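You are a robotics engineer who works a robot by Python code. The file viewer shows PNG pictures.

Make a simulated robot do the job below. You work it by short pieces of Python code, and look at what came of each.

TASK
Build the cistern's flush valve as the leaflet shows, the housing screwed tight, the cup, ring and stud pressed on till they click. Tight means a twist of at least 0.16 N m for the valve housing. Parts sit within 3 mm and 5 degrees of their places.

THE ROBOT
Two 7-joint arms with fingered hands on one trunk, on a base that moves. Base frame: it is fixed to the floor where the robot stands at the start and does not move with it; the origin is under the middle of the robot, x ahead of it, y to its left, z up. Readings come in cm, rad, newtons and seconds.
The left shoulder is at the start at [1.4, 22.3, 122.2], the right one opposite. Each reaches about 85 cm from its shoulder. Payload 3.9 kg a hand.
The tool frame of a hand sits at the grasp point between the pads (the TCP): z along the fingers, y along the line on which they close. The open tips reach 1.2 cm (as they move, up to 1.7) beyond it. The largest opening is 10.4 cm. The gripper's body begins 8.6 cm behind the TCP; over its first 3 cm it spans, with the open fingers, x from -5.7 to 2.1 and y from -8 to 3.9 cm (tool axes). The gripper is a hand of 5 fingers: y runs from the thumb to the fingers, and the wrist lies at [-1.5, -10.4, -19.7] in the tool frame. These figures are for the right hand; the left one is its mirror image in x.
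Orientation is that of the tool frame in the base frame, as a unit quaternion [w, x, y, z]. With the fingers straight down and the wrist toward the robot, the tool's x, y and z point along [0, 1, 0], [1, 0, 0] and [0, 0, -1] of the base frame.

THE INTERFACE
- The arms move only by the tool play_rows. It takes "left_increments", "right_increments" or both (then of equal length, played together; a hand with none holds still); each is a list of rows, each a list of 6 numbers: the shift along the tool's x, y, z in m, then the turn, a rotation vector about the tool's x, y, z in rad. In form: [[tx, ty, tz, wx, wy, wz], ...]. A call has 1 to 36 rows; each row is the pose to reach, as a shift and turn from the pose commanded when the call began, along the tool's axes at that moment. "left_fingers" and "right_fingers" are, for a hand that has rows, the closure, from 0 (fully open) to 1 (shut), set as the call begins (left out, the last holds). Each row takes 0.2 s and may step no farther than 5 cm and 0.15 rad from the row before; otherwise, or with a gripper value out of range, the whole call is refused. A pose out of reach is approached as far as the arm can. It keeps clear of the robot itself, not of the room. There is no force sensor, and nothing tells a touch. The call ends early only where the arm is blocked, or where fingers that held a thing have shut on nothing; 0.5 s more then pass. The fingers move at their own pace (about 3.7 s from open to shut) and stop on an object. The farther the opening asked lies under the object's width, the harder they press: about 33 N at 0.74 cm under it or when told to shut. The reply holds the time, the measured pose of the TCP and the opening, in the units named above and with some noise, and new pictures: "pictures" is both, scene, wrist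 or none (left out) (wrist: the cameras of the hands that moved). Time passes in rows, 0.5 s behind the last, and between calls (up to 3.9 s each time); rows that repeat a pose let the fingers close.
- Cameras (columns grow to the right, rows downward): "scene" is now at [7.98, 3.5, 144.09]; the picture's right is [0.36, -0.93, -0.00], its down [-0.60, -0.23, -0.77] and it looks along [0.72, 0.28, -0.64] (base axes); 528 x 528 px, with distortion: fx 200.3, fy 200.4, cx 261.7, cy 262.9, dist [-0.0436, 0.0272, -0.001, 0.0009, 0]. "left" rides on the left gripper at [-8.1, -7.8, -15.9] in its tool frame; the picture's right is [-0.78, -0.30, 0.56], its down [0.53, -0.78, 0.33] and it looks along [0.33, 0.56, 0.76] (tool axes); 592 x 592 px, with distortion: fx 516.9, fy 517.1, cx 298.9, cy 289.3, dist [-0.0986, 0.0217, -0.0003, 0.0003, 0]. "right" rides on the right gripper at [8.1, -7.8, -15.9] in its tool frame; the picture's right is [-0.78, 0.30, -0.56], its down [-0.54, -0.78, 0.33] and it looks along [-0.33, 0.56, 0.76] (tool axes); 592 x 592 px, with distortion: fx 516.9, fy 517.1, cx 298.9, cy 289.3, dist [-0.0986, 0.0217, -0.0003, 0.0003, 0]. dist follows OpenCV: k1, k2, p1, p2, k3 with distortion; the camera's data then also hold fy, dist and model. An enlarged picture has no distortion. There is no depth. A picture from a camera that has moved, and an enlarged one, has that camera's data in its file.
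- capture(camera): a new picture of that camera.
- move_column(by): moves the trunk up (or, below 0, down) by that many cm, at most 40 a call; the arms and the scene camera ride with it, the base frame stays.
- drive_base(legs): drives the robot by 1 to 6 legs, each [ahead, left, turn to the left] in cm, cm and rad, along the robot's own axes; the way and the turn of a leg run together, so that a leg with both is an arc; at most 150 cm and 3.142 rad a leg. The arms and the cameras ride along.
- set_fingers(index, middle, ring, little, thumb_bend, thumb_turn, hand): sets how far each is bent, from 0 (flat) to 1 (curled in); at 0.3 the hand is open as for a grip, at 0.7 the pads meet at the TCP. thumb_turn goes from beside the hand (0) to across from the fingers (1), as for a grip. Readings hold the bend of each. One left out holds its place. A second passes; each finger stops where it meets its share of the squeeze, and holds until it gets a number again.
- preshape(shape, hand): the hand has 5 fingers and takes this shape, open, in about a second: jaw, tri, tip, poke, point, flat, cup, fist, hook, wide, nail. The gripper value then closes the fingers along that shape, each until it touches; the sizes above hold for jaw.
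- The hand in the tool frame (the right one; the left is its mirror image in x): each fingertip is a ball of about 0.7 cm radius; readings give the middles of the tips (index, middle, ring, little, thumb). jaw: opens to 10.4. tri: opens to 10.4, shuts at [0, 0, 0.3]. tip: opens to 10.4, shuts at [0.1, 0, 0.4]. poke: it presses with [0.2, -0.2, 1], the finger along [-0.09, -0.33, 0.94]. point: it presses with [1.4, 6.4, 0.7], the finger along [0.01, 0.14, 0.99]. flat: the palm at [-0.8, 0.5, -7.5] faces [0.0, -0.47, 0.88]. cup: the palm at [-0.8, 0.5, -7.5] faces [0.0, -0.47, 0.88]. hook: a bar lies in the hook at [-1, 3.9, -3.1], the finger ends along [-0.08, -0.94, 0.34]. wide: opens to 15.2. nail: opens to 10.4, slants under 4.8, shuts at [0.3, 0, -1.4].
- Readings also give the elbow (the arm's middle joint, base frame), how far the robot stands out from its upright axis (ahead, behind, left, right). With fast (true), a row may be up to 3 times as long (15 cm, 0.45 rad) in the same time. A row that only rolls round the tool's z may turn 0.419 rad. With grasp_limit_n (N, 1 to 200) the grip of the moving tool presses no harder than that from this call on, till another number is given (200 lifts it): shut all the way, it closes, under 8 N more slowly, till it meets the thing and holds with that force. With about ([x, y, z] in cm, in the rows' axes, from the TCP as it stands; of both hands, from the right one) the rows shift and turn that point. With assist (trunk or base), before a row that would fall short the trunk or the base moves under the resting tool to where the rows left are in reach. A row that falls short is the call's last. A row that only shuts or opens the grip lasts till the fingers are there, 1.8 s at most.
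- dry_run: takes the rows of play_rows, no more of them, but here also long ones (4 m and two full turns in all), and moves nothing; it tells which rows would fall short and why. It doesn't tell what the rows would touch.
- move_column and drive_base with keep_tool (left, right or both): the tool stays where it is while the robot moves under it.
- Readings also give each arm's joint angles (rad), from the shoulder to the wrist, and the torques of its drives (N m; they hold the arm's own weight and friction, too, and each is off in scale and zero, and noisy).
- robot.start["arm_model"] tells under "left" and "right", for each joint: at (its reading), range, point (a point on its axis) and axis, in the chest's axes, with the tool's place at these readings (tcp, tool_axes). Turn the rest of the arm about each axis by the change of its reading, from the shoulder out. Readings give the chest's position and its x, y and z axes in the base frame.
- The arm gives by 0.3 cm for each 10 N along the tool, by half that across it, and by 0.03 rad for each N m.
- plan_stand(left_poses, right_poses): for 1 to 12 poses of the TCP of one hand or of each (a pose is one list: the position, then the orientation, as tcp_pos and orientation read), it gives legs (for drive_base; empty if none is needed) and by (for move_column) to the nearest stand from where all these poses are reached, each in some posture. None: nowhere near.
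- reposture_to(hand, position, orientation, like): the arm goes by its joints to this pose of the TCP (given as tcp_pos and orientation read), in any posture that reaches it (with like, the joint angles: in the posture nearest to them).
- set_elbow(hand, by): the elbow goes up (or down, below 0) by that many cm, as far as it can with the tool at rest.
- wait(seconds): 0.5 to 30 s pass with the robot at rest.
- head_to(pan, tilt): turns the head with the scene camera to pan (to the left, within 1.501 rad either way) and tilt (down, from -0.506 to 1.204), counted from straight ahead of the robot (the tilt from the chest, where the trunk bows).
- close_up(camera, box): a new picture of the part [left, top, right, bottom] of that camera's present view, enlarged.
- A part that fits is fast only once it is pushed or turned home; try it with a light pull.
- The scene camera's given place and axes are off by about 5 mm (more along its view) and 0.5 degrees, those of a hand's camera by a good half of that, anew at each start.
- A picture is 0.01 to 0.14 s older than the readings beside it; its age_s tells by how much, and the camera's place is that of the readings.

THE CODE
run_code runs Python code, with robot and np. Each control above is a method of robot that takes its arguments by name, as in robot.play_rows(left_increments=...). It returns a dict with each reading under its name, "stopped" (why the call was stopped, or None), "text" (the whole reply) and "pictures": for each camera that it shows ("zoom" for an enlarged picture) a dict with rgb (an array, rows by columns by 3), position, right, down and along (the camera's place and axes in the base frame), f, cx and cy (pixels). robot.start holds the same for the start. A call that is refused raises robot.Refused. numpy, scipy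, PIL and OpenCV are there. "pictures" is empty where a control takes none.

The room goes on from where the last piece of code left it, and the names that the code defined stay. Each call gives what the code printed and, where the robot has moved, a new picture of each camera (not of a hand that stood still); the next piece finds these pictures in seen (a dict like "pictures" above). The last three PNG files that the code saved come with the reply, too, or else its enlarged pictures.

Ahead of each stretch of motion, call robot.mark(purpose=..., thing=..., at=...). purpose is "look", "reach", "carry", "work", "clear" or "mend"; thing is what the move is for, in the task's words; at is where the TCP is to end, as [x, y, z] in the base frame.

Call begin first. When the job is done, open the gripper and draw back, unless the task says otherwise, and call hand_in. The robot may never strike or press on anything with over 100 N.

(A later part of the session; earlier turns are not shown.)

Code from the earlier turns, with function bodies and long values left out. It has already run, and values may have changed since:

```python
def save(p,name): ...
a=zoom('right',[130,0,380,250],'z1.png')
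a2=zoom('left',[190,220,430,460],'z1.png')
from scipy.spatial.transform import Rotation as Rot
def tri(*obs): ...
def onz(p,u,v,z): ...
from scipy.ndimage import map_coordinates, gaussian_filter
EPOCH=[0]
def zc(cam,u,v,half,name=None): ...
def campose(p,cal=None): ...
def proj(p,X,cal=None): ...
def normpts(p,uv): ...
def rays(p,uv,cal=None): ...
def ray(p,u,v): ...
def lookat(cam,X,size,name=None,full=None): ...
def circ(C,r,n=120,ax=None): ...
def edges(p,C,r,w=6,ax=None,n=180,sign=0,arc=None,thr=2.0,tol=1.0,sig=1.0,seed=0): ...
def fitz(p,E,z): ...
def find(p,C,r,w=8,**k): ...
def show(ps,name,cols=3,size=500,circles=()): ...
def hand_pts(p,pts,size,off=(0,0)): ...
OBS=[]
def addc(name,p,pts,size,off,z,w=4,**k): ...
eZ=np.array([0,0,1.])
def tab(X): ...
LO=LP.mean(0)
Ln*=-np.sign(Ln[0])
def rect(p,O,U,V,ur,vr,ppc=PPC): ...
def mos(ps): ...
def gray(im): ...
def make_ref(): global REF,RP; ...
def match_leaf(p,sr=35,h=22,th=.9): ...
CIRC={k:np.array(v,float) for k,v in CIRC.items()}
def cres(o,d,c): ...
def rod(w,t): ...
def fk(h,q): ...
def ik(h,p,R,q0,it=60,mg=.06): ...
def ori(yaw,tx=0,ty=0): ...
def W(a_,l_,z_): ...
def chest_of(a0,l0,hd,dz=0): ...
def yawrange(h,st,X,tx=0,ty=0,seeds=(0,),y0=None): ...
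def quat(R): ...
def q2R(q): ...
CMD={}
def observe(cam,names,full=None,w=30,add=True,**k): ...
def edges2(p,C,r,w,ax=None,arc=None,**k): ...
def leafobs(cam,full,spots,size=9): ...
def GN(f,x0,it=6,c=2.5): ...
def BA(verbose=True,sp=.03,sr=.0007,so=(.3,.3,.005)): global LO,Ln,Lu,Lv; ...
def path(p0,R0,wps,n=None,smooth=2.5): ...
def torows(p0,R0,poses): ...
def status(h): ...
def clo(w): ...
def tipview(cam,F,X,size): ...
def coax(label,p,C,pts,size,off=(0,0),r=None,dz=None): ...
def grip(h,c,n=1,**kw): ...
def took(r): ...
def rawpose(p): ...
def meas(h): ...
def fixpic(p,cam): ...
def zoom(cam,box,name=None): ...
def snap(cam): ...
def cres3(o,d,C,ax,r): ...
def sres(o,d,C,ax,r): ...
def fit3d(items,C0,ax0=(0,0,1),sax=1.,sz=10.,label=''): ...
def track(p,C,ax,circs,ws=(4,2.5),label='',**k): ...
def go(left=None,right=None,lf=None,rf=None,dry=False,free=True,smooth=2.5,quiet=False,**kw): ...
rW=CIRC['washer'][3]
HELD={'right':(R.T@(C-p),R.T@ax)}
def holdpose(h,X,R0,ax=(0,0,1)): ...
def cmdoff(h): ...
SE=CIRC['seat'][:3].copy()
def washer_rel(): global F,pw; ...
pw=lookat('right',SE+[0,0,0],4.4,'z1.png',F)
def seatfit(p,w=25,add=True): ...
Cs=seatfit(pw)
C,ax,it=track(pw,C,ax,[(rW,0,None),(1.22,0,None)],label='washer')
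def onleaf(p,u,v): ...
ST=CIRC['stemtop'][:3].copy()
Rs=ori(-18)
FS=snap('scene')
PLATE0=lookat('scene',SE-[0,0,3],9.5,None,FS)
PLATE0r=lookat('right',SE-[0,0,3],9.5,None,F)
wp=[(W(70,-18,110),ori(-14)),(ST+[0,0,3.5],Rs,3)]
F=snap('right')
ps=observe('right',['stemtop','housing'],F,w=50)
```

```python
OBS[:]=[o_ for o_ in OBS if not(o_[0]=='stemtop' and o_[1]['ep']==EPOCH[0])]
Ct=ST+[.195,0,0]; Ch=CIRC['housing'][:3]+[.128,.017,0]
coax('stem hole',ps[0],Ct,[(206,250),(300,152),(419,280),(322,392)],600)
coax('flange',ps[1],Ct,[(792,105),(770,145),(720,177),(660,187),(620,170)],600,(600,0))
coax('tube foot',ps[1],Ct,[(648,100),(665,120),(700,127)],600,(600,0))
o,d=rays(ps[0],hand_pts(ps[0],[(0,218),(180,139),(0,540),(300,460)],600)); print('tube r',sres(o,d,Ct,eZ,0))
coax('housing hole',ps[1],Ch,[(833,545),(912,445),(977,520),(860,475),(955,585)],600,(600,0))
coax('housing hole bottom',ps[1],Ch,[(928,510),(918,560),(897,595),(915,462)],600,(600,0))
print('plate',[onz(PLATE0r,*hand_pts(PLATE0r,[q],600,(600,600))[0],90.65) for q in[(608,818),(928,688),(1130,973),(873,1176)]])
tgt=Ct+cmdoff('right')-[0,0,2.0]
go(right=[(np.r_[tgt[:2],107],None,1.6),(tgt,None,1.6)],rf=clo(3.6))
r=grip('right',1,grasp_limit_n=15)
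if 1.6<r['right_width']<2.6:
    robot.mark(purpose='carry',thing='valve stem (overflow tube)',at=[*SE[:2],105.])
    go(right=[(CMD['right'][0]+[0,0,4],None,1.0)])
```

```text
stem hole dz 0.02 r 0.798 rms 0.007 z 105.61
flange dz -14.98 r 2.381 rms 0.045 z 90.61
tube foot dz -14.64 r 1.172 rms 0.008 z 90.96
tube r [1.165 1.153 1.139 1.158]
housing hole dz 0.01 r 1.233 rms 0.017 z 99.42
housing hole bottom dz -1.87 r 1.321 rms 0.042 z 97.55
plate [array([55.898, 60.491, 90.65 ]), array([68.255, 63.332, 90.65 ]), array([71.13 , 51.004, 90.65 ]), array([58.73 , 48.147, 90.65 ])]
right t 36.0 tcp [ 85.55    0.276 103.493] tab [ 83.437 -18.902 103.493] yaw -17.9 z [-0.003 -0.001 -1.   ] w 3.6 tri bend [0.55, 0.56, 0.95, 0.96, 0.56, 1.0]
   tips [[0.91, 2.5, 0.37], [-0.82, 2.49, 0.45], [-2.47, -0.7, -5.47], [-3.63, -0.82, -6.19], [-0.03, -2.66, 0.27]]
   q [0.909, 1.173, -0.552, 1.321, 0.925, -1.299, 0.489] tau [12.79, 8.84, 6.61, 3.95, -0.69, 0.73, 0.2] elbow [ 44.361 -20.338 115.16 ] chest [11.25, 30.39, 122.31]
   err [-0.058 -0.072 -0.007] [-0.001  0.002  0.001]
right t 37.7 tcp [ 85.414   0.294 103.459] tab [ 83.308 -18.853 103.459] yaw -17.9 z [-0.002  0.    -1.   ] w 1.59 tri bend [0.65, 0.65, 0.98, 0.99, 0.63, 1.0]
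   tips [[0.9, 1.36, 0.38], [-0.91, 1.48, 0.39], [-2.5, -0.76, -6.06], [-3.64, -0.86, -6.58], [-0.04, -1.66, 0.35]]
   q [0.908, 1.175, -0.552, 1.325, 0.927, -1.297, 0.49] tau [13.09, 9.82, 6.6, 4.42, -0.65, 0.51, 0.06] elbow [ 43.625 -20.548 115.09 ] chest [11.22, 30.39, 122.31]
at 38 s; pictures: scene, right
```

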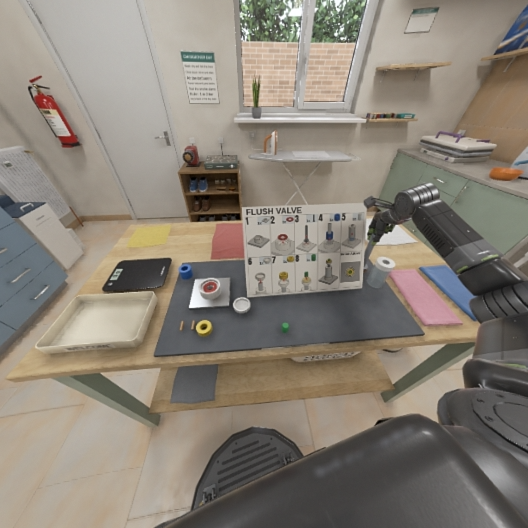

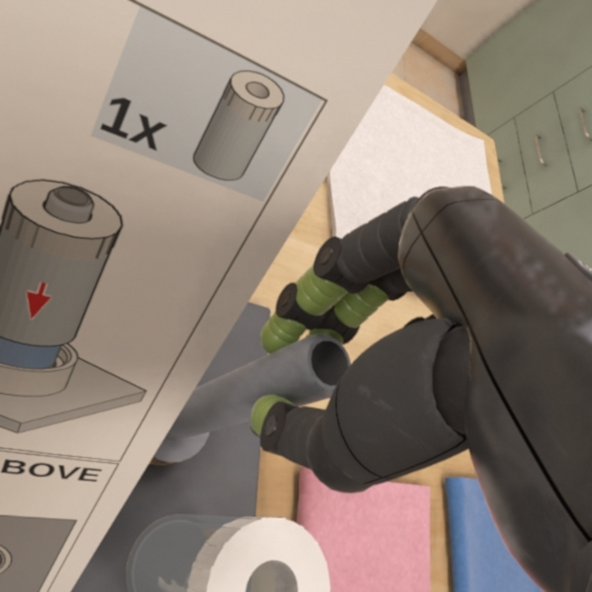

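```python
robot.mark(purpose='carry',thing='valve stem (overflow tube)',at=[*SE[:2],105.])
go(right=[(CMD['right'][0]+[0,0,3],None,1.0),(CMD['right'][0]+[0,0,12],None,2.8)])
F=snap('right');FS=snap('scene'); p,R=meas('right')
q1=lookat('right',p-[0,0,6],7,None,F); q2=lookat('scene',p-[0,0,13],3,None,FS); q3=lookat('scene',p-[0,0,6],12,None,FS); q4=lookat('scene',[*ST[:2],90],4,None,FS)
show([q1,q2,q3,q4],'z1.png',2,600)
```

```text
right t 39.9 tcp [ 85.51    0.383 115.523] tab [ 83.422 -18.788 115.523] yaw -17.9 z [-0.003 -0.001 -1.   ] w 1.52 tri bend [0.65, 0.65, 1.0, 1.0, 0.63, 1.0]
   tips [[0.9, 1.36, 0.38], [-0.91, 1.48, 0.39], [-2.53, -0.36, -6.57], [-3.62, -0.47, -6.98], [-0.04, -1.66, 0.35]]
   q [1.253, 1.093, -0.545, 1.232, 0.859, -1.585, 0.356] tau [14.13, 4.19, 5.62, 4.39, -0.72, 0.7, 0.07] elbow [ 47.938 -18.482 118.82 ] chest [11.26, 30.4, 122.31]
   err [-0.084  0.054  0.025] [-0.     0.002  0.001]
at 40 s; pictures: scene, right, z1.png
```

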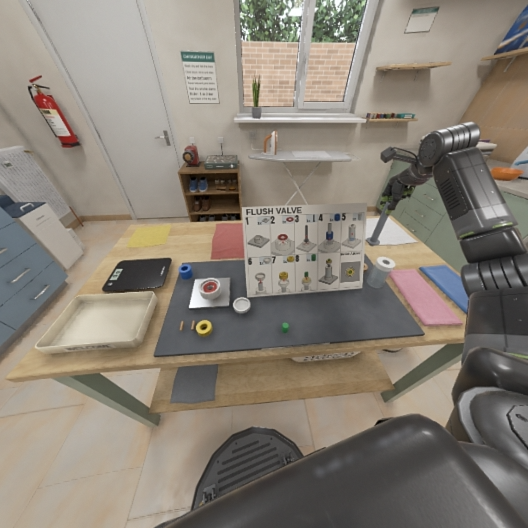

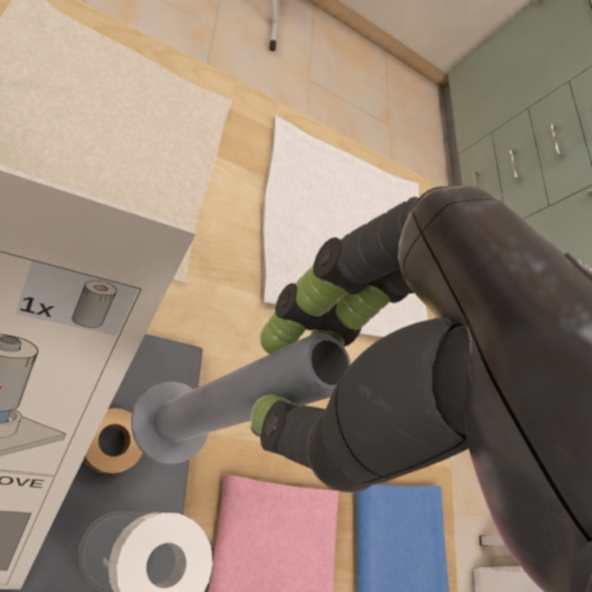

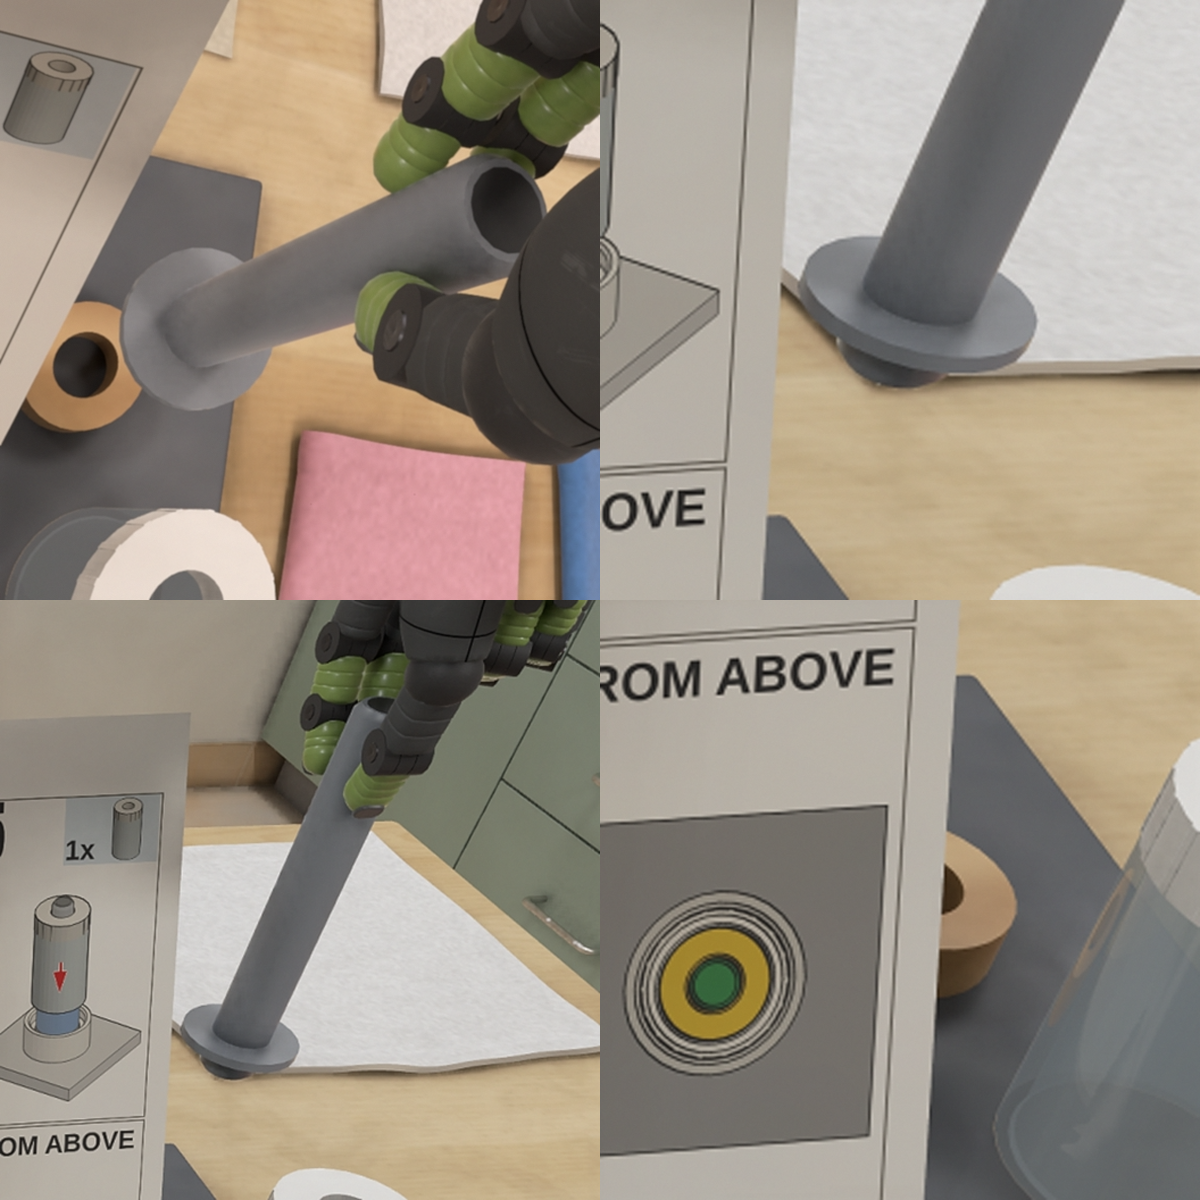

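```python
qt=lookat('right',p+[0,0,2.1],1.8,None,F); qf=lookat('right',p-[0,0,12.3],3.2,None,F)
C,ax=fit3d([(q1,hand_pts(q1,[(471,205),(500,166),(538,205),(507,253)],600),.798,0)],p+[0,0,2.1],sax=.01)
Ct,ax,itT=track(qt,C,ax,[(.798,0,None)],ws=(8,3),label='top',sax=.01)
for z in (Ct[2]-14.2,Ct[2]-14.4,Ct[2]-14.6):
    C,r_=fitz(q1,hand_pts(q1,[(124,325),(195,247),(271,345),(195,410)],600),z); Ef,C1,r1=find(qf,C,r_,5)
    C,r_=fitz(q2,hand_pts(q2,[(804,268),(870,237),(1036,318),(960,355),(870,333)],600,(600,0)),z); Es,C2,r2=find(q2,C,r_,3,thr=1)
    print(Ct[2]-z,C1,r1,C2,r2)
show([qt,qf,q2],'z1.png',3,500)
```

```text
top C [ 85.724   0.438 117.598] ax [ 0.001 -0.001  1.   ] sd [0.035 0.04  0.064 0.008 0.008] rms 0.36
14.200000000000003 [ 85.354   0.614 103.398] 2.2615086747105875 [ 84.638   0.667 103.398] 2.242591172840508
14.400000000000006 [ 85.404   0.552 103.198] 2.277575723206341 [ 84.949   0.511 103.198] 2.2535850525038272
14.599999999999994 [ 85.455   0.49  102.998] 2.2936427716989454 [ 85.26    0.356 102.998] 2.264578932159338
at 40 s; pictures: z1.png
```

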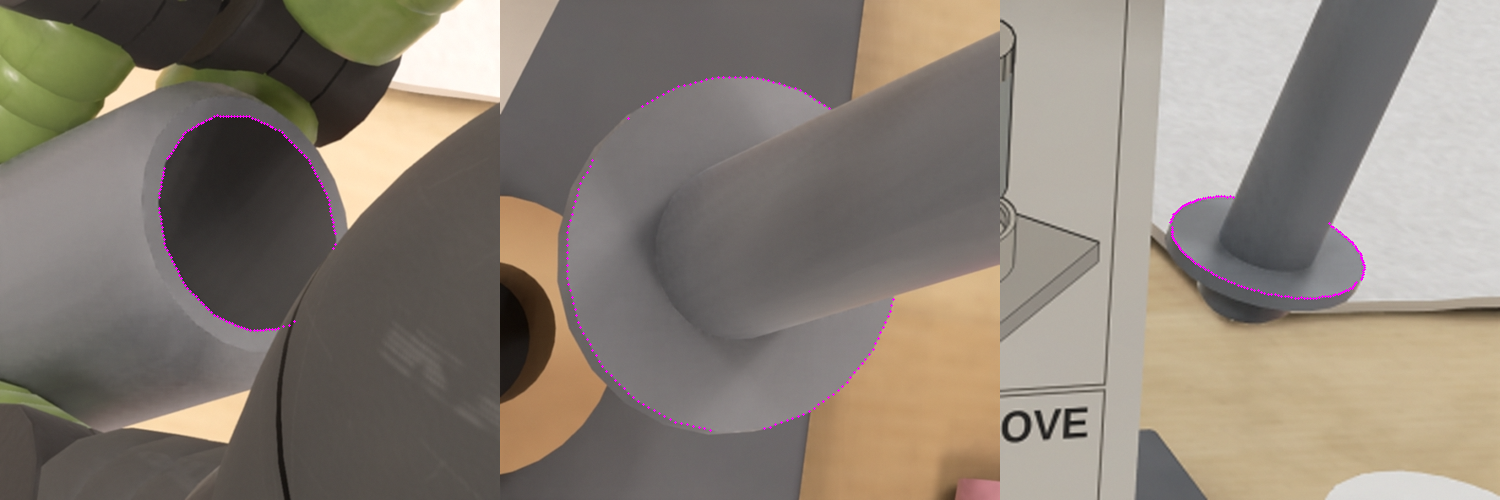

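```python
LST=14.65; Ef,Cf,rF=find(qf,np.r_[85.47,.47,Ct[2]-LST],2.297,3); print(Cf,rF)
Es,C2,r2=find(q2,np.r_[85.34,.317,Ct[2]-LST],2.267,3,thr=1)
coax('flange low',q2,C2,[(800,285),(860,341),(950,371),(1020,358)],600,(600,0),r=r2)
coax('spigot end',q2,C2,[(850,368),(880,384),(915,388),(940,381)],600,(600,0))
o,d=rays(q2,hand_pts(q2,[(837,338),(838,348)],600,(600,0))); print('spigot r',sres(o,d,C2,eZ,0))
o,d=rays(q2,hand_pts(q2,[(868,272),(994,292)],600,(600,0))); print('tube r',sres(o,d,C2,eZ,0))
def silh(p,C,ax,r,zs,w=5,thr=2.):
    img=gaussian_filter(np.asarray(p['rgb'],float),(1,1,0)); o,_=campose(p); out=[]; s=np.arange(-w-1,w+1.01,.25)
    v=o-C; v=v-ax*(v@ax); D=np.linalg.norm(v); v/=D; t=np.cross(ax,v); ca=r/D; sa=np.sqrt(1-ca*ca)
    for sg in(1,-1):
        for z in zs:
            X=C+ax*z+r*(ca*v+sg*sa*t); q=proj(p,[X,X+.1*ax]); T=q[1]-q[0]; N=np.array([T[1],-T[0]])/np.linalg.norm(T); qq=q[0]+s[:,None]*N
            if qq.min()<1 or qq.max()>img.shape[0]-2: continue
            pr=np.stack([map_coordinates(img[...,k],[qq[:,1],qq[:,0]],order=1) for k in range(3)],1); m=np.linalg.norm(gaussian_filter(np.gradient(pr,.25,axis=0),(2,0)),axis=1)/1.73
            j=m.argmax()
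            if m[j]>thr and 2<j<len(s)-3: out.append(qq[j])
    E=np.array(out).reshape(-1,2); p.setdefault('ov',[]).append(E); return E
ax=(Ct-Cf)/np.linalg.norm(Ct-Cf)
def stemfit(F,Cf,ax):
    qt=lookat('right',Cf+ax*LST,1.8,None,F); qf=lookat('right',Cf,4.6,None,F)
    for w in(6,3):
        it=[(qt,edges(qt,Cf+ax*LST,.798,w*2,ax=ax),.798,LST),(qf,edges(qf,Cf,rF,w/1.5,ax=ax,thr=1.),rF,0)]
        Cf,ax=fit3d(it,Cf,ax,label='stem' if w==3 else '')
    qt['ov']=[it[0][1]];qf['ov']=[it[1][1]]; p,R=meas('right'); HELD['right']=(R.T@(Cf-p),R.T@ax); print(HELD)
    return Cf,ax,qt,qf
Cf,ax,qt,qf=stemfit(F,Cf,ax)
ps=observe('right',['housing'],F,w=40)
P1,R1=holdpose('right',SE+[0,0,2.6],ori(25))
wp=[(W(70,-18,115),ori(-12)),(W(67,10,113),ori(10)),(W(68,35,111),R1),(P1+[0,0,1],R1,2.5),(P1,R1,1)]
go(right=wp,dry=True); go(right=wp)
def stem_rel():
    global F
    F=snap('right'); p,R=meas('right'); Cf,ax,qt,qf=stemfit(F,p+R@HELD['right'][0],R@HELD['right'][1]); Cs=seatfit(qf); print('rel',Cf-Cs,ax)
    show([qt,qf,lookat('scene',SE+[0,0,1],4.5)],'z1.png',3,550); return Cf-Cs,ax
rel,ax=stem_rel()
```

```text
[ 85.468   0.474 102.948] 2.2975975950995635
flange low dz -0.31 r 2.267 rms 0.059 z 102.64
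spigot end dz -1.68 r 1.100 rms 0.009 z 101.27
spigot r [1.121 1.021]
tube r [1.098 1.27 ]
stem C [ 85.452   0.5   103.019] ax [ 0.016 -0.001  1.   ] sd [0.006 0.007 0.022 0.001 0.001] rms 0.49
{'right': (array([ 0.122, -0.036, 12.504]), array([-0.001,  0.014, -1.   ]))}
housing right d [0.22  0.089] r 2.925/2.923 108
26 rows: every row is in reach
right fingertips at the last pose, as now bent (base frame): [[64.2, 57.1, 108.4], [65.4, 55.8, 108.4], [64.9, 53.3, 115.4], [65.5, 52.3, 115.8], [62.4, 54.6, 108.5]]
right t 46.1 tcp [ 63.799  55.588 108.705] tab [ 74.632  39.878 108.705] yaw 24.8 z [ 0.015  0.008 -1.   ] w 1.51 tri bend [0.65, 0.65, 1.0, 1.0, 0.63, 1.0]
   tips [[0.9, 1.36, 0.38], [-0.91, 1.48, 0.39], [-2.53, -0.36, -6.57], [-3.62, -0.47, -6.98], [0.1, -1.72, 0.34]]
   q [1.389, 0.253, -1.098, 1.534, 0.817, -1.564, 0.857] tau [19.1, -0.19, 7.46, 3.71, -0.98, 0.54, 0.12] elbow [ 58.665   6.397 116.62 ] chest [11.26, 30.76, 122.11]
   err [ 0.244  0.009 -0.147] [ 0.    -0.004 -0.003]
stem C [63.869 55.794 96.162] ax [-0.001 -0.005  1.   ] sd [0.009 0.003 0.022 0.001 0.   ] rms 0.55
{'right': (array([ 0.162, -0.029, 12.544]), array([-0.007,  0.013, -1.   ]))}
seat C [63.611 55.921 93.814] ax [0. 0. 1.] sd [0.008 0.003 0.022 0.002 0.002] rms 0.50
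rel [ 0.258 -0.127  2.349] [-0.001 -0.005  1.   ]
at 46 s; pictures: scene, right, z1.png
```

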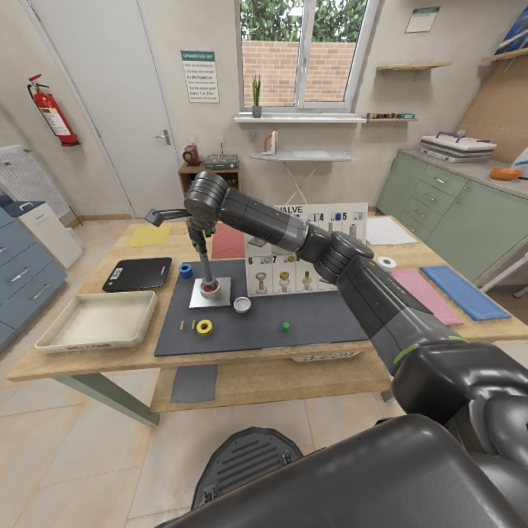

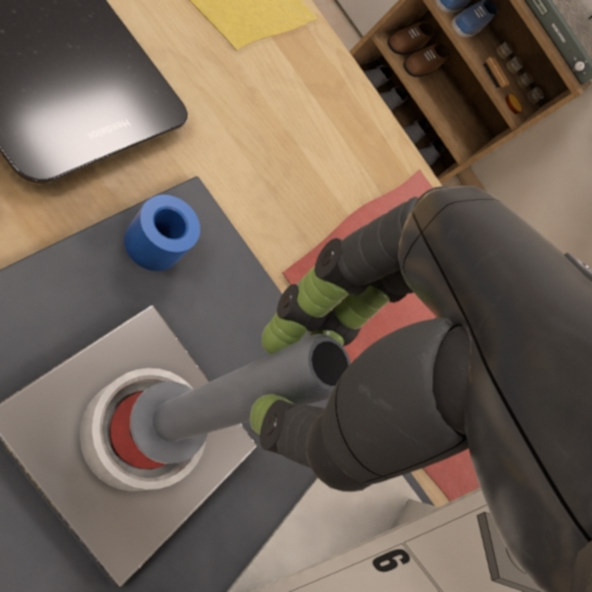

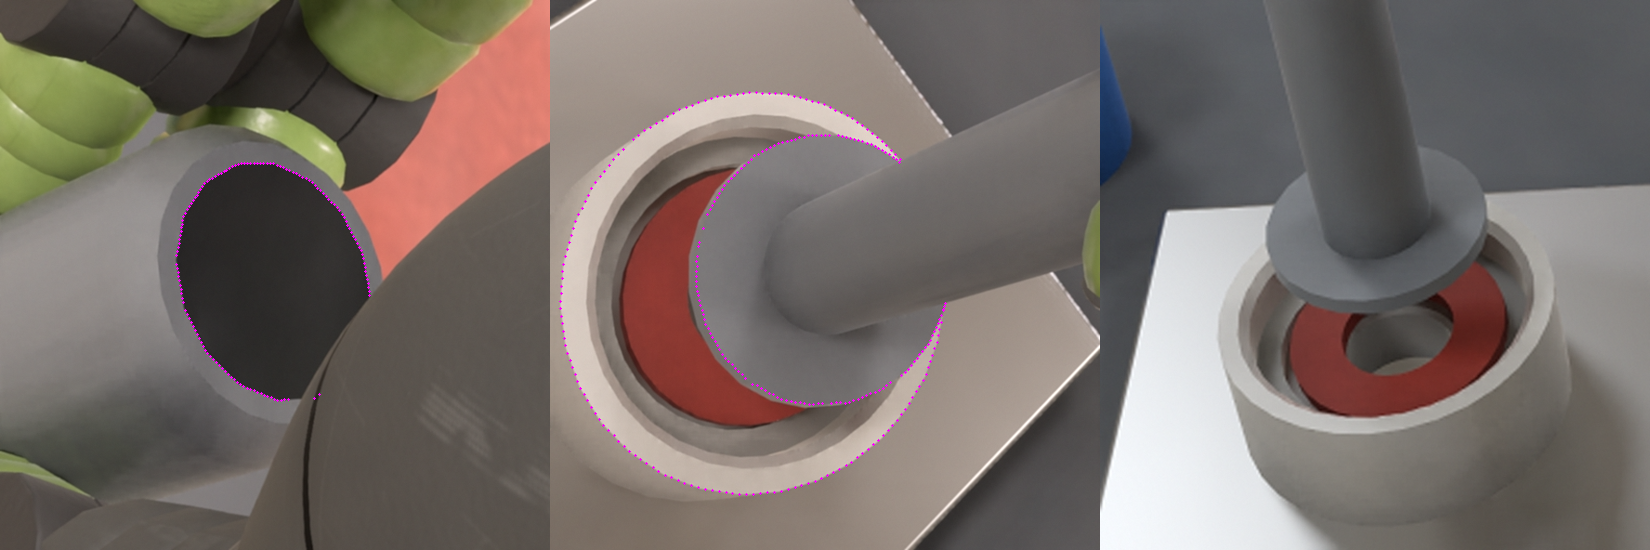

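```python
def anchor(p,name='seat',w=25,arc=None,X=None,r=None):
    """shift the picture's camera so that a known static rim lies where it is known to be"""
    X=CIRC[name][:3] if X is None else X; r=CIRC[name][3] if r is None else r; sz=.05 if p['cam']=='scene' else .15
    E=edges2(p,X,r,w,arc=arc); Cs,axs=fit3d([(p,E,r,0)],X,sax=.002,sz=sz); Cs,axs,it=track(p,Cs,axs,[(r,0,arc)],sax=.002,sz=sz,ax0=(0,0,1))
    p['position']=p['position']+X-Cs; return X-Cs
def stem_rel2():
    F=snap('right'); p,R=meas('right'); Cf,ax,qt,qf=stemfit(F,p+R@HELD['right'][0],R@HELD['right'][1]); Ef=qf['ov'][0]; Et=qt['ov'][0]
    d=anchor(qf); qt['position']=qt['position']+d; Cf=Cf+d; print('hand only',Cf-SE)
    qs=lookat('scene',SE+[0,0,1],4.5); anchor(qs); Es=edges(qs,Cf,rF,5,thr=1.); qs['ov'].append(Es); El=silh(qs,Cf,ax,1.16,np.linspace(2,5,12))
    Cf,ax=fit3d([(qt,Et,.798,LST),(qf,Ef,rF,0),(qs,Es,rF,0),(qs,El,1.16,None)],Cf,ax,label='both'); print('rel',Cf-SE,ax)
    show([qf,qs],'z1.png',2,700); return Cf-SE,ax
rel,ax=stem_rel2()
def align(h,rel,ax,want,v=.5,**k):
    """move so that the held part's reference point goes from rel to want and its axis becomes vertical"""
    p,R=CMD[h]; Q=Rot.align_vectors([[0,0,1]],[ax])[0].as_matrix(); X=p+R@HELD[h][0]+np.array(want)-rel
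    return (X-Q@R@HELD[h][0],Q@R,v)
go(right=[align('right',rel,ax,[.03,-.03,1.15])])
rel,ax=stem_rel2()
```

```text
stem C [63.864 55.793 96.173] ax [-0.001 -0.005  1.   ] sd [0.009 0.003 0.022 0.001 0.   ] rms 0.57
{'right': (array([ 0.164, -0.034, 12.533]), array([-0.006,  0.013, -1.   ]))}
hand only [ 0.253 -0.129  2.361]
both C [63.79  55.632 96.245] ax [-0.005 -0.005  1.   ] sd [0.005 0.003 0.009 0.    0.   ] rms 1.20
rel [ 0.199 -0.116  2.497] [-0.005 -0.005  1.   ]
right t 47.6 tcp [ 63.588  55.666 107.467] tab [ 74.445  40.002 107.467] yaw 24.9 z [ 0.009  0.003 -1.   ] w 1.48 tri bend [0.66, 0.65, 1.0, 1.0, 0.63, 1.0]
   tips [[0.9, 1.36, 0.38], [-0.91, 1.48, 0.39], [-2.53, -0.36, -6.57], [-3.62, -0.47, -6.98], [0.02, -1.68, 0.36]]
   q [1.368, 0.253, -1.107, 1.538, 0.805, -1.553, 0.864] tau [19.18, -0.98, 6.73, 3.14, -1.12, 0.66, 0.02] elbow [ 58.442   6.766 116.05 ] chest [11.25, 30.76, 122.11]
   err [ 0.077 -0.064 -0.003] [ 0.001 -0.002 -0.002]
stem C [63.574 55.813 94.956] ax [ 0.004 -0.001  1.   ] sd [0.009 0.003 0.022 0.001 0.   ] rms 0.53
{'right': (array([ 0.16 , -0.035, 12.511]), array([-0.006,  0.012, -1.   ]))}
hand only [-0.048 -0.091  1.163]
both C [63.503 55.667 95.017] ax [ 0.001 -0.001  1.   ] sd [0.005 0.003 0.009 0.    0.   ] rms 1.03
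rel [-0.088 -0.082  1.269] [ 0.001 -0.001  1.   ]
at 48 s; pictures: scene, right, z1.png
```

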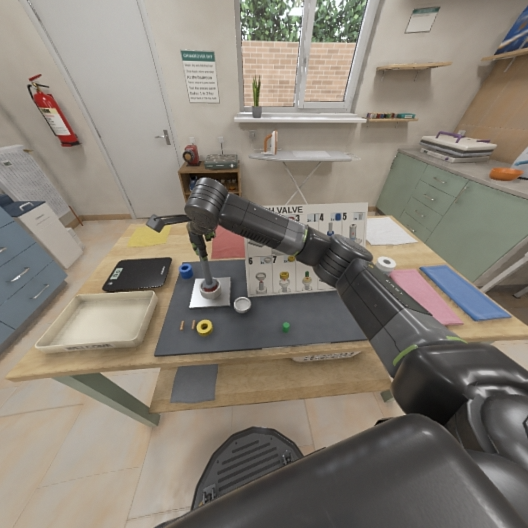

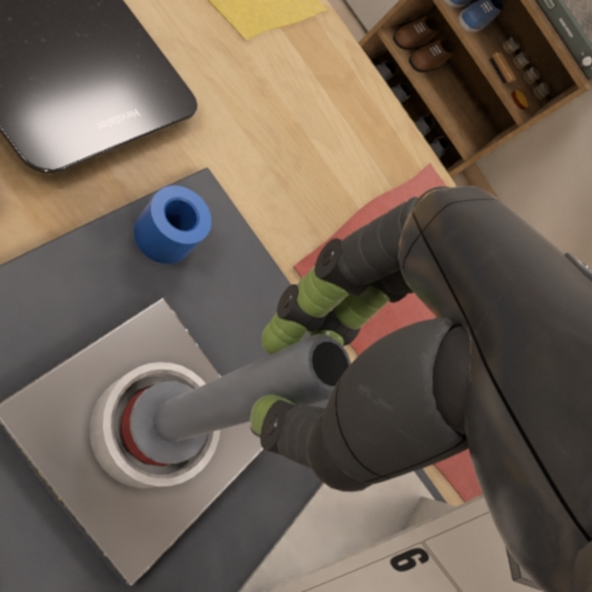

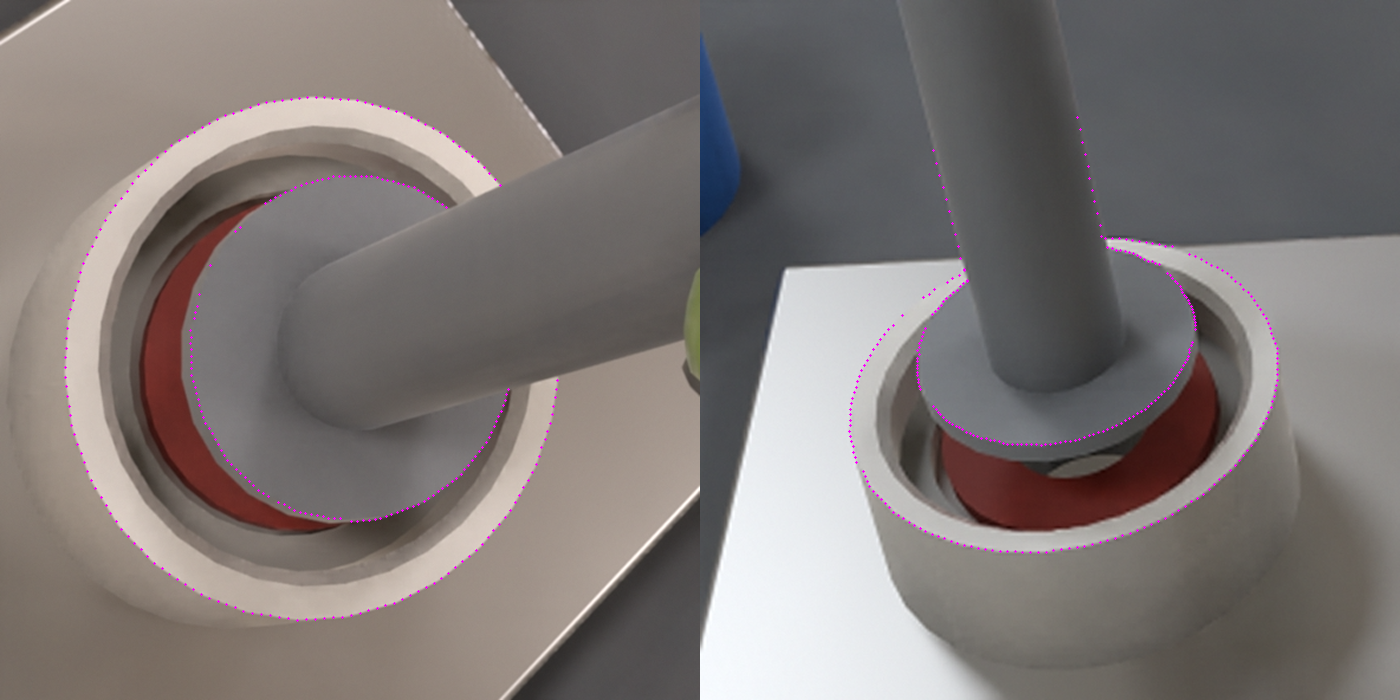

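```python
rF=2.289
go(right=[align('right',rel,eZ,[.03,-.05,.95],.25),align('right',rel,eZ,[.02,-.03,.45],.25),align('right',rel,eZ,[-.06,.05,0.0],.25)],free=False,smooth=1.5)
rel,ax=stem_rel2()
```

```text
right t 49.3 tcp [ 63.69   55.816 106.183] tab [ 74.578  40.125 106.183] yaw 24.9 z [ 0.009  0.004 -1.   ] w 1.48 tri bend [0.66, 0.65, 1.0, 1.0, 0.63, 1.0]
   tips [[0.79, 1.24, 0.46], [-0.91, 1.48, 0.39], [-2.53, -0.36, -6.57], [-3.62, -0.47, -6.98], [0.02, -1.68, 0.36]]
   q [1.346, 0.251, -1.119, 1.532, 0.785, -1.531, 0.866] tau [19.14, -0.67, 7.21, 3.8, -1.0, 0.53, 0.08] elbow [ 58.413   6.373 115.23 ] chest [11.26, 30.75, 122.11]
   err [ 0.131 -0.03  -0.017] [ 0.001 -0.002 -0.002]
stem C [63.682 55.913 93.739] ax [0.001 0.001 1.   ] sd [0.009 0.003 0.022 0.001 0.   ] rms 0.56
{'right': (array([ 0.111, -0.068, 12.443]), array([-0.002,  0.011, -1.   ]))}
hand only [ 0.088  0.06  -0.081]
both C [63.658 55.813 93.72 ] ax [-0.001  0.001  1.   ] sd [0.005 0.003 0.009 0.    0.   ] rms 0.93
rel [ 0.067  0.065 -0.028] [-0.001  0.001  1.   ]
at 49 s; pictures: scene, right, z1.png
```

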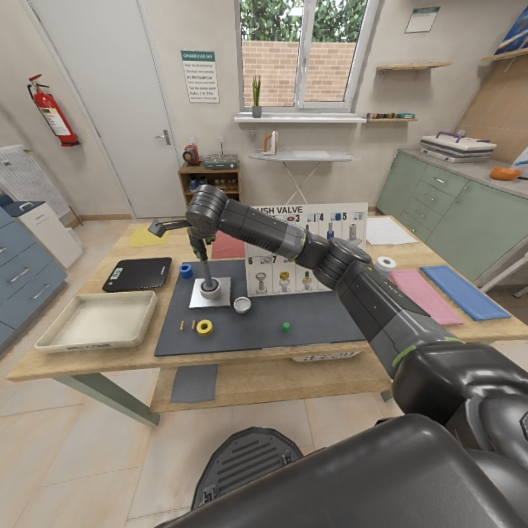

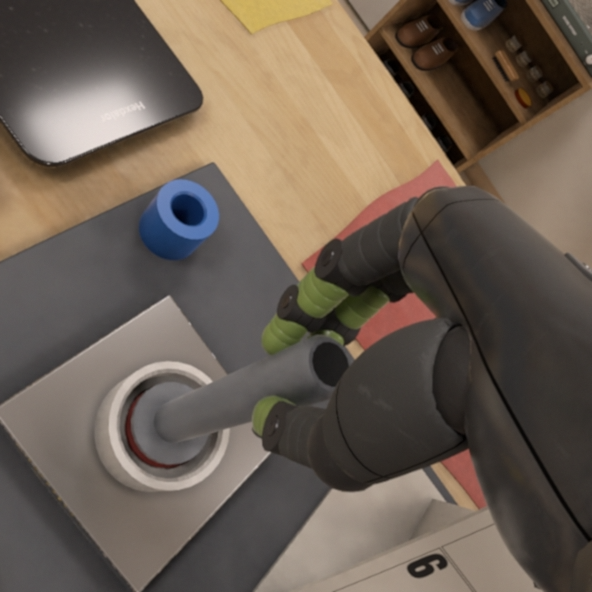

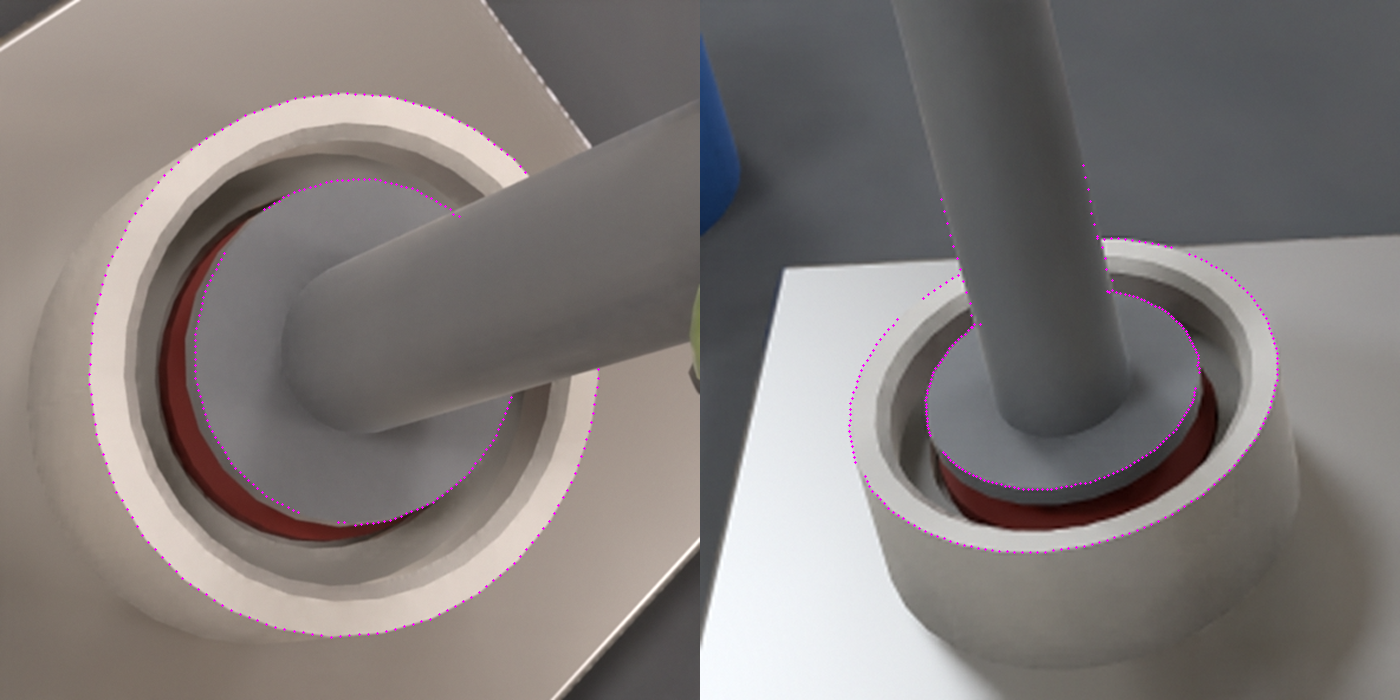

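```python
go(right=[align('right',rel,eZ,[-.24,.13,-.05],.15)],free=False,smooth=1.5)
rel,ax=stem_rel2()
```

```text
right t 50.2 tcp [ 63.402  55.921 106.135] tab [ 74.321  40.291 106.135] yaw 24.9 z [ 0.009  0.003 -1.   ] w 1.48 tri bend [0.66, 0.65, 1.0, 1.0, 0.63, 1.0]
   tips [[0.79, 1.24, 0.46], [-0.91, 1.48, 0.39], [-2.53, -0.36, -6.57], [-3.62, -0.47, -6.98], [0.02, -1.68, 0.36]]
   q [1.344, 0.251, -1.119, 1.541, 0.782, -1.538, 0.874] tau [19.44, -0.33, 7.07, 3.51, -0.88, 0.54, 0.06] elbow [ 58.666   6.489 115.24 ] chest [11.25, 30.76, 122.11]
   err [ 0.151  0.01  -0.044] [ 0.001 -0.002 -0.002]
stem C [63.372 55.997 93.658] ax [0.001 0.004 1.   ] sd [0.01  0.003 0.032 0.001 0.   ] rms 0.61
{'right': (array([ 0.117, -0.096, 12.476]), array([-0.001,  0.013, -1.   ]))}
hand only [-0.232  0.044 -0.16 ]
both C [63.348 55.783 93.703] ax [-0.004  0.005  1.   ] sd [0.005 0.003 0.011 0.001 0.   ] rms 1.82
rel [-0.243  0.035 -0.046] [-0.004  0.005  1.   ]
at 50 s; pictures: scene, right, z1.png
```

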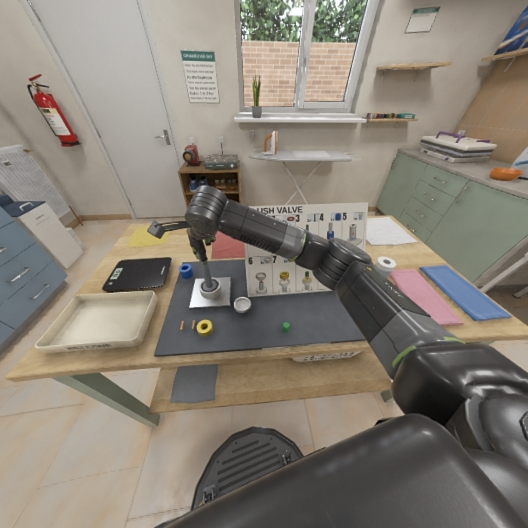

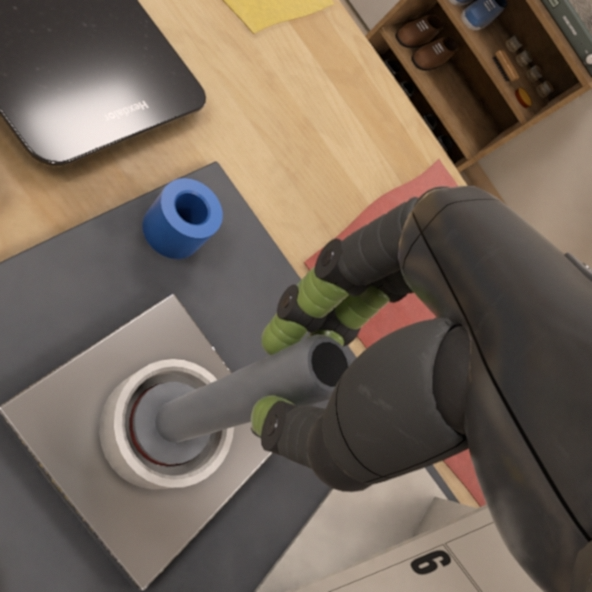

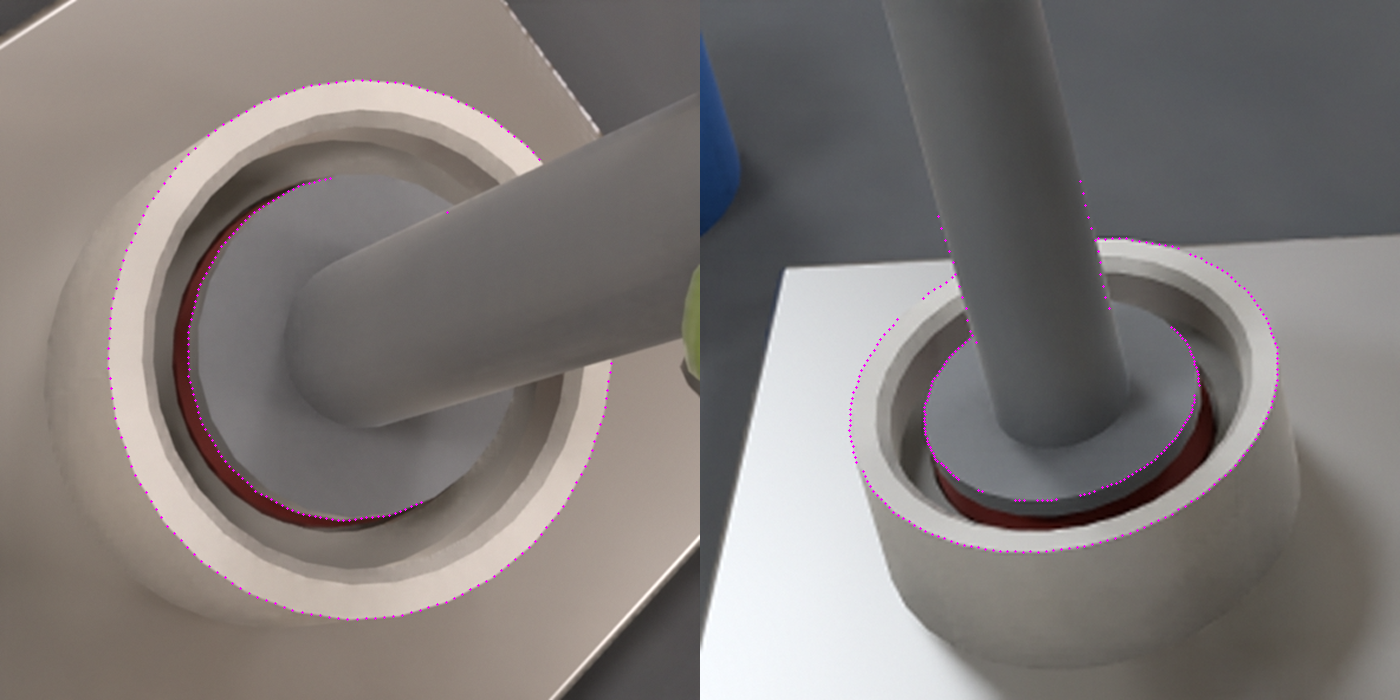

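```python
rel=np.array([-.22,.1,-.07])
go(right=[align('right',rel,eZ,[-.08,.04,-.5],.2),align('right',rel,eZ,[-.03,.02,-.95],.2)],free=False,smooth=1.5)
rel,ax=stem_rel2()
```

```text
right t 52.1 tcp [ 63.503  55.976 105.369] tab [ 74.432  40.323 105.369] yaw 24.9 z [ 0.01   0.005 -1.   ] w 1.6 tri bend [0.67, 0.65, 1.0, 1.0, 0.63, 1.0]
   tips [[0.82, 1.22, 0.27], [-0.91, 1.48, 0.39], [-2.53, -0.36, -6.57], [-3.62, -0.47, -6.98], [0.02, -1.68, 0.36]]
   q [1.332, 0.25, -1.124, 1.532, 0.773, -1.52, 0.871] tau [17.97, -1.24, 5.72, 3.05, -0.59, 0.38, 0.07] elbow [ 58.396   6.387 115.01 ] chest [11.22, 30.73, 122.11]
   err [0.062 0.145 0.071] [ 0.003 -0.002 -0.002]
stem C [63.488 56.017 93.002] ax [-0.001  0.005  1.   ] sd [0.009 0.003 0.022 0.001 0.   ] rms 0.52
{'right': (array([ 0.062, -0.121, 12.366]), array([ 0.003,  0.013, -1.   ]))}
hand only [ 0.004  0.086 -0.756]
both C [63.569 55.841 93.057] ax [-0.003  0.005  1.   ] sd [0.005 0.003 0.009 0.    0.   ] rms 1.06
rel [-0.021  0.093 -0.691] [-0.003  0.005  1.   ]
at 52 s; pictures: scene, right, z1.png
```

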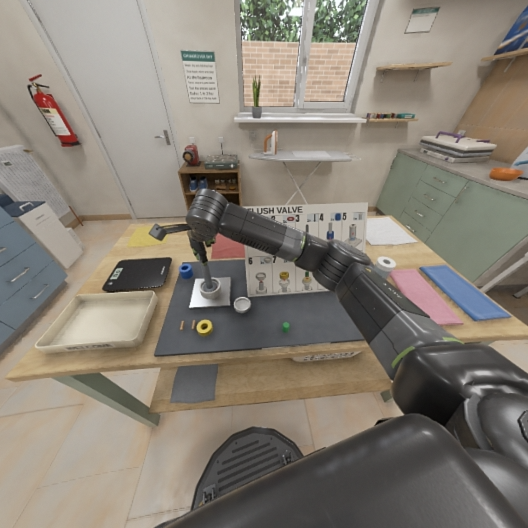

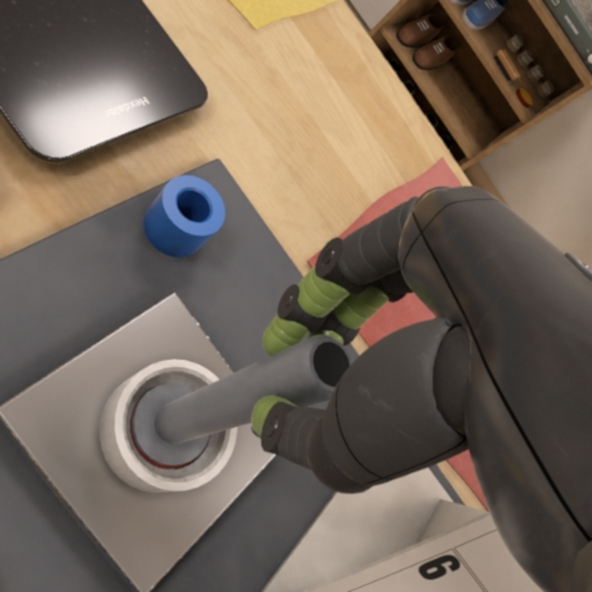

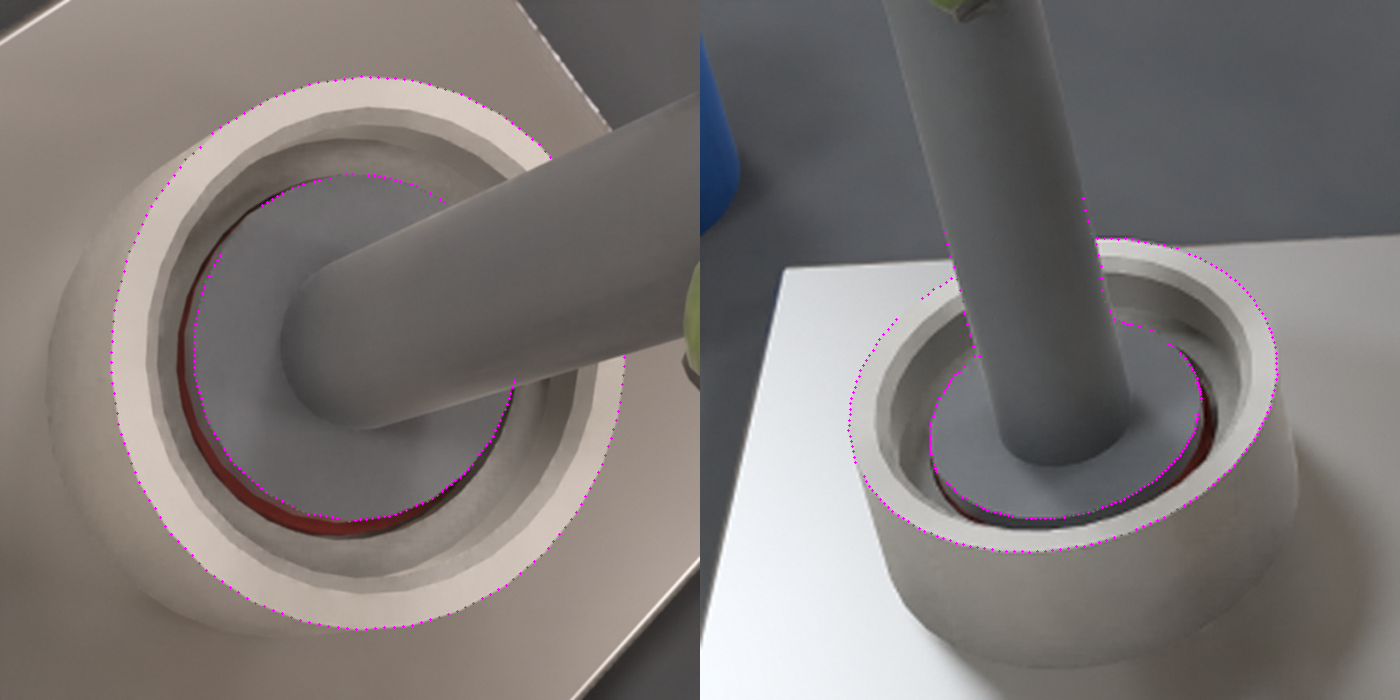

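```python
robot.mark(purpose='clear',thing='valve stem (overflow tube)',at=(CMD['right'][0]+[0,0,6]).tolist())
grip('right',clo(4.6))
go(right=[(CMD['right'][0]+[0,0,6],None,2.2)],rf=clo(8))
F=snap('right'); FS=snap('scene')
Cf=SE+[0,.08,-.72]; ax=eZ
qt=lookat('right',Cf+ax*LST,1.8,None,F); qf=lookat('right',Cf,4.6,None,F); d=anchor(qf); qt['position']=qt['position']+d
qs=lookat('scene',SE,4.5,None,FS); d=anchor(qs); qs2=lookat('scene',SE+[0,0,11],4.5,None,FS); qs2['position']=qs2['position']+d
it=[(qt,edges2(qt,Cf+ax*LST,.798,40),.798,LST),(qf,edges(qf,Cf,rF,4,thr=1),rF,0),(qs,edges(qs,Cf,rF,4,thr=1),rF,0),(qs2,edges2(qs2,Cf+ax*LST,.798,15),.798,LST),(qs2,silh(qs2,Cf,ax,1.16,np.linspace(8,14,15),12),1.16,None)]
for i in it: i[0].setdefault('ov',[]).append(i[1])
Cf,ax=fit3d(it,Cf,ax,label='stem'); print(Cf-SE,Cf+ax*LST-SE)
ps=observe('right',['float'],F,w=40); Cc,_=fitz(ps[0],OBS[-1][2],CIRC['float'][2])
show([qt,qf,qs,qs2,ps[0]],'z1.png',3,500)
```

```text
right t 53.7 tcp [ 63.683  56.03  105.277] tab [ 74.618  40.335 105.277] yaw 24.8 z [ 0.009  0.003 -1.   ] w 4.52 tri bend [0.52, 0.52, 0.95, 0.96, 0.52, 1.0]
   tips [[0.88, 2.88, 0.38], [-0.9, 3.05, 0.34], [-2.52, -0.72, -5.59], [-3.73, -0.81, -6.2], [0.01, -3.09, 0.25]]
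   q [1.33, 0.251, -1.126, 1.534, 0.771, -1.52, 0.871] tau [19.58, -0.52, 6.87, 3.76, -0.9, 0.51, 0.07] elbow [ 58.491   6.755 115.12 ] chest [11.25, 30.76, 122.11]
right t 55.1 tcp [ 63.5    55.946 111.231] tab [ 74.421  40.294 111.231] yaw 24.8 z [ 0.008  0.004 -1.   ] w 8.0 tri bend [0.39, 0.4, 0.95, 0.96, 0.4, 0.99]
   tips [[0.9, 4.73, 0.38], [-0.87, 4.75, 0.39], [-2.54, -0.68, -5.51], [-3.73, -0.81, -6.2], [0.02, -4.78, 0.26]]
   q [1.436, 0.23, -1.082, 1.504, 0.852, -1.597, 0.846] tau [19.83, -0.09, 6.76, 3.51, -0.91, 0.41, 0.02] elbow [ 58.697   7.293 118.29 ] chest [11.21, 30.71, 122.29]
   err [ 0.058  0.115 -0.067] [ 0.001 -0.001 -0.003]
stem C [63.588 55.838 92.996] ax [-0.     0.001  1.   ] sd [0.004 0.003 0.007 0.    0.   ] rms 1.25
[-0.002  0.09  -0.752] [-0.006  0.1   13.898]
float right d [-0.064  0.188] r 2.294/2.292 179
at 55 s; pictures: scene, right, z1.png
```

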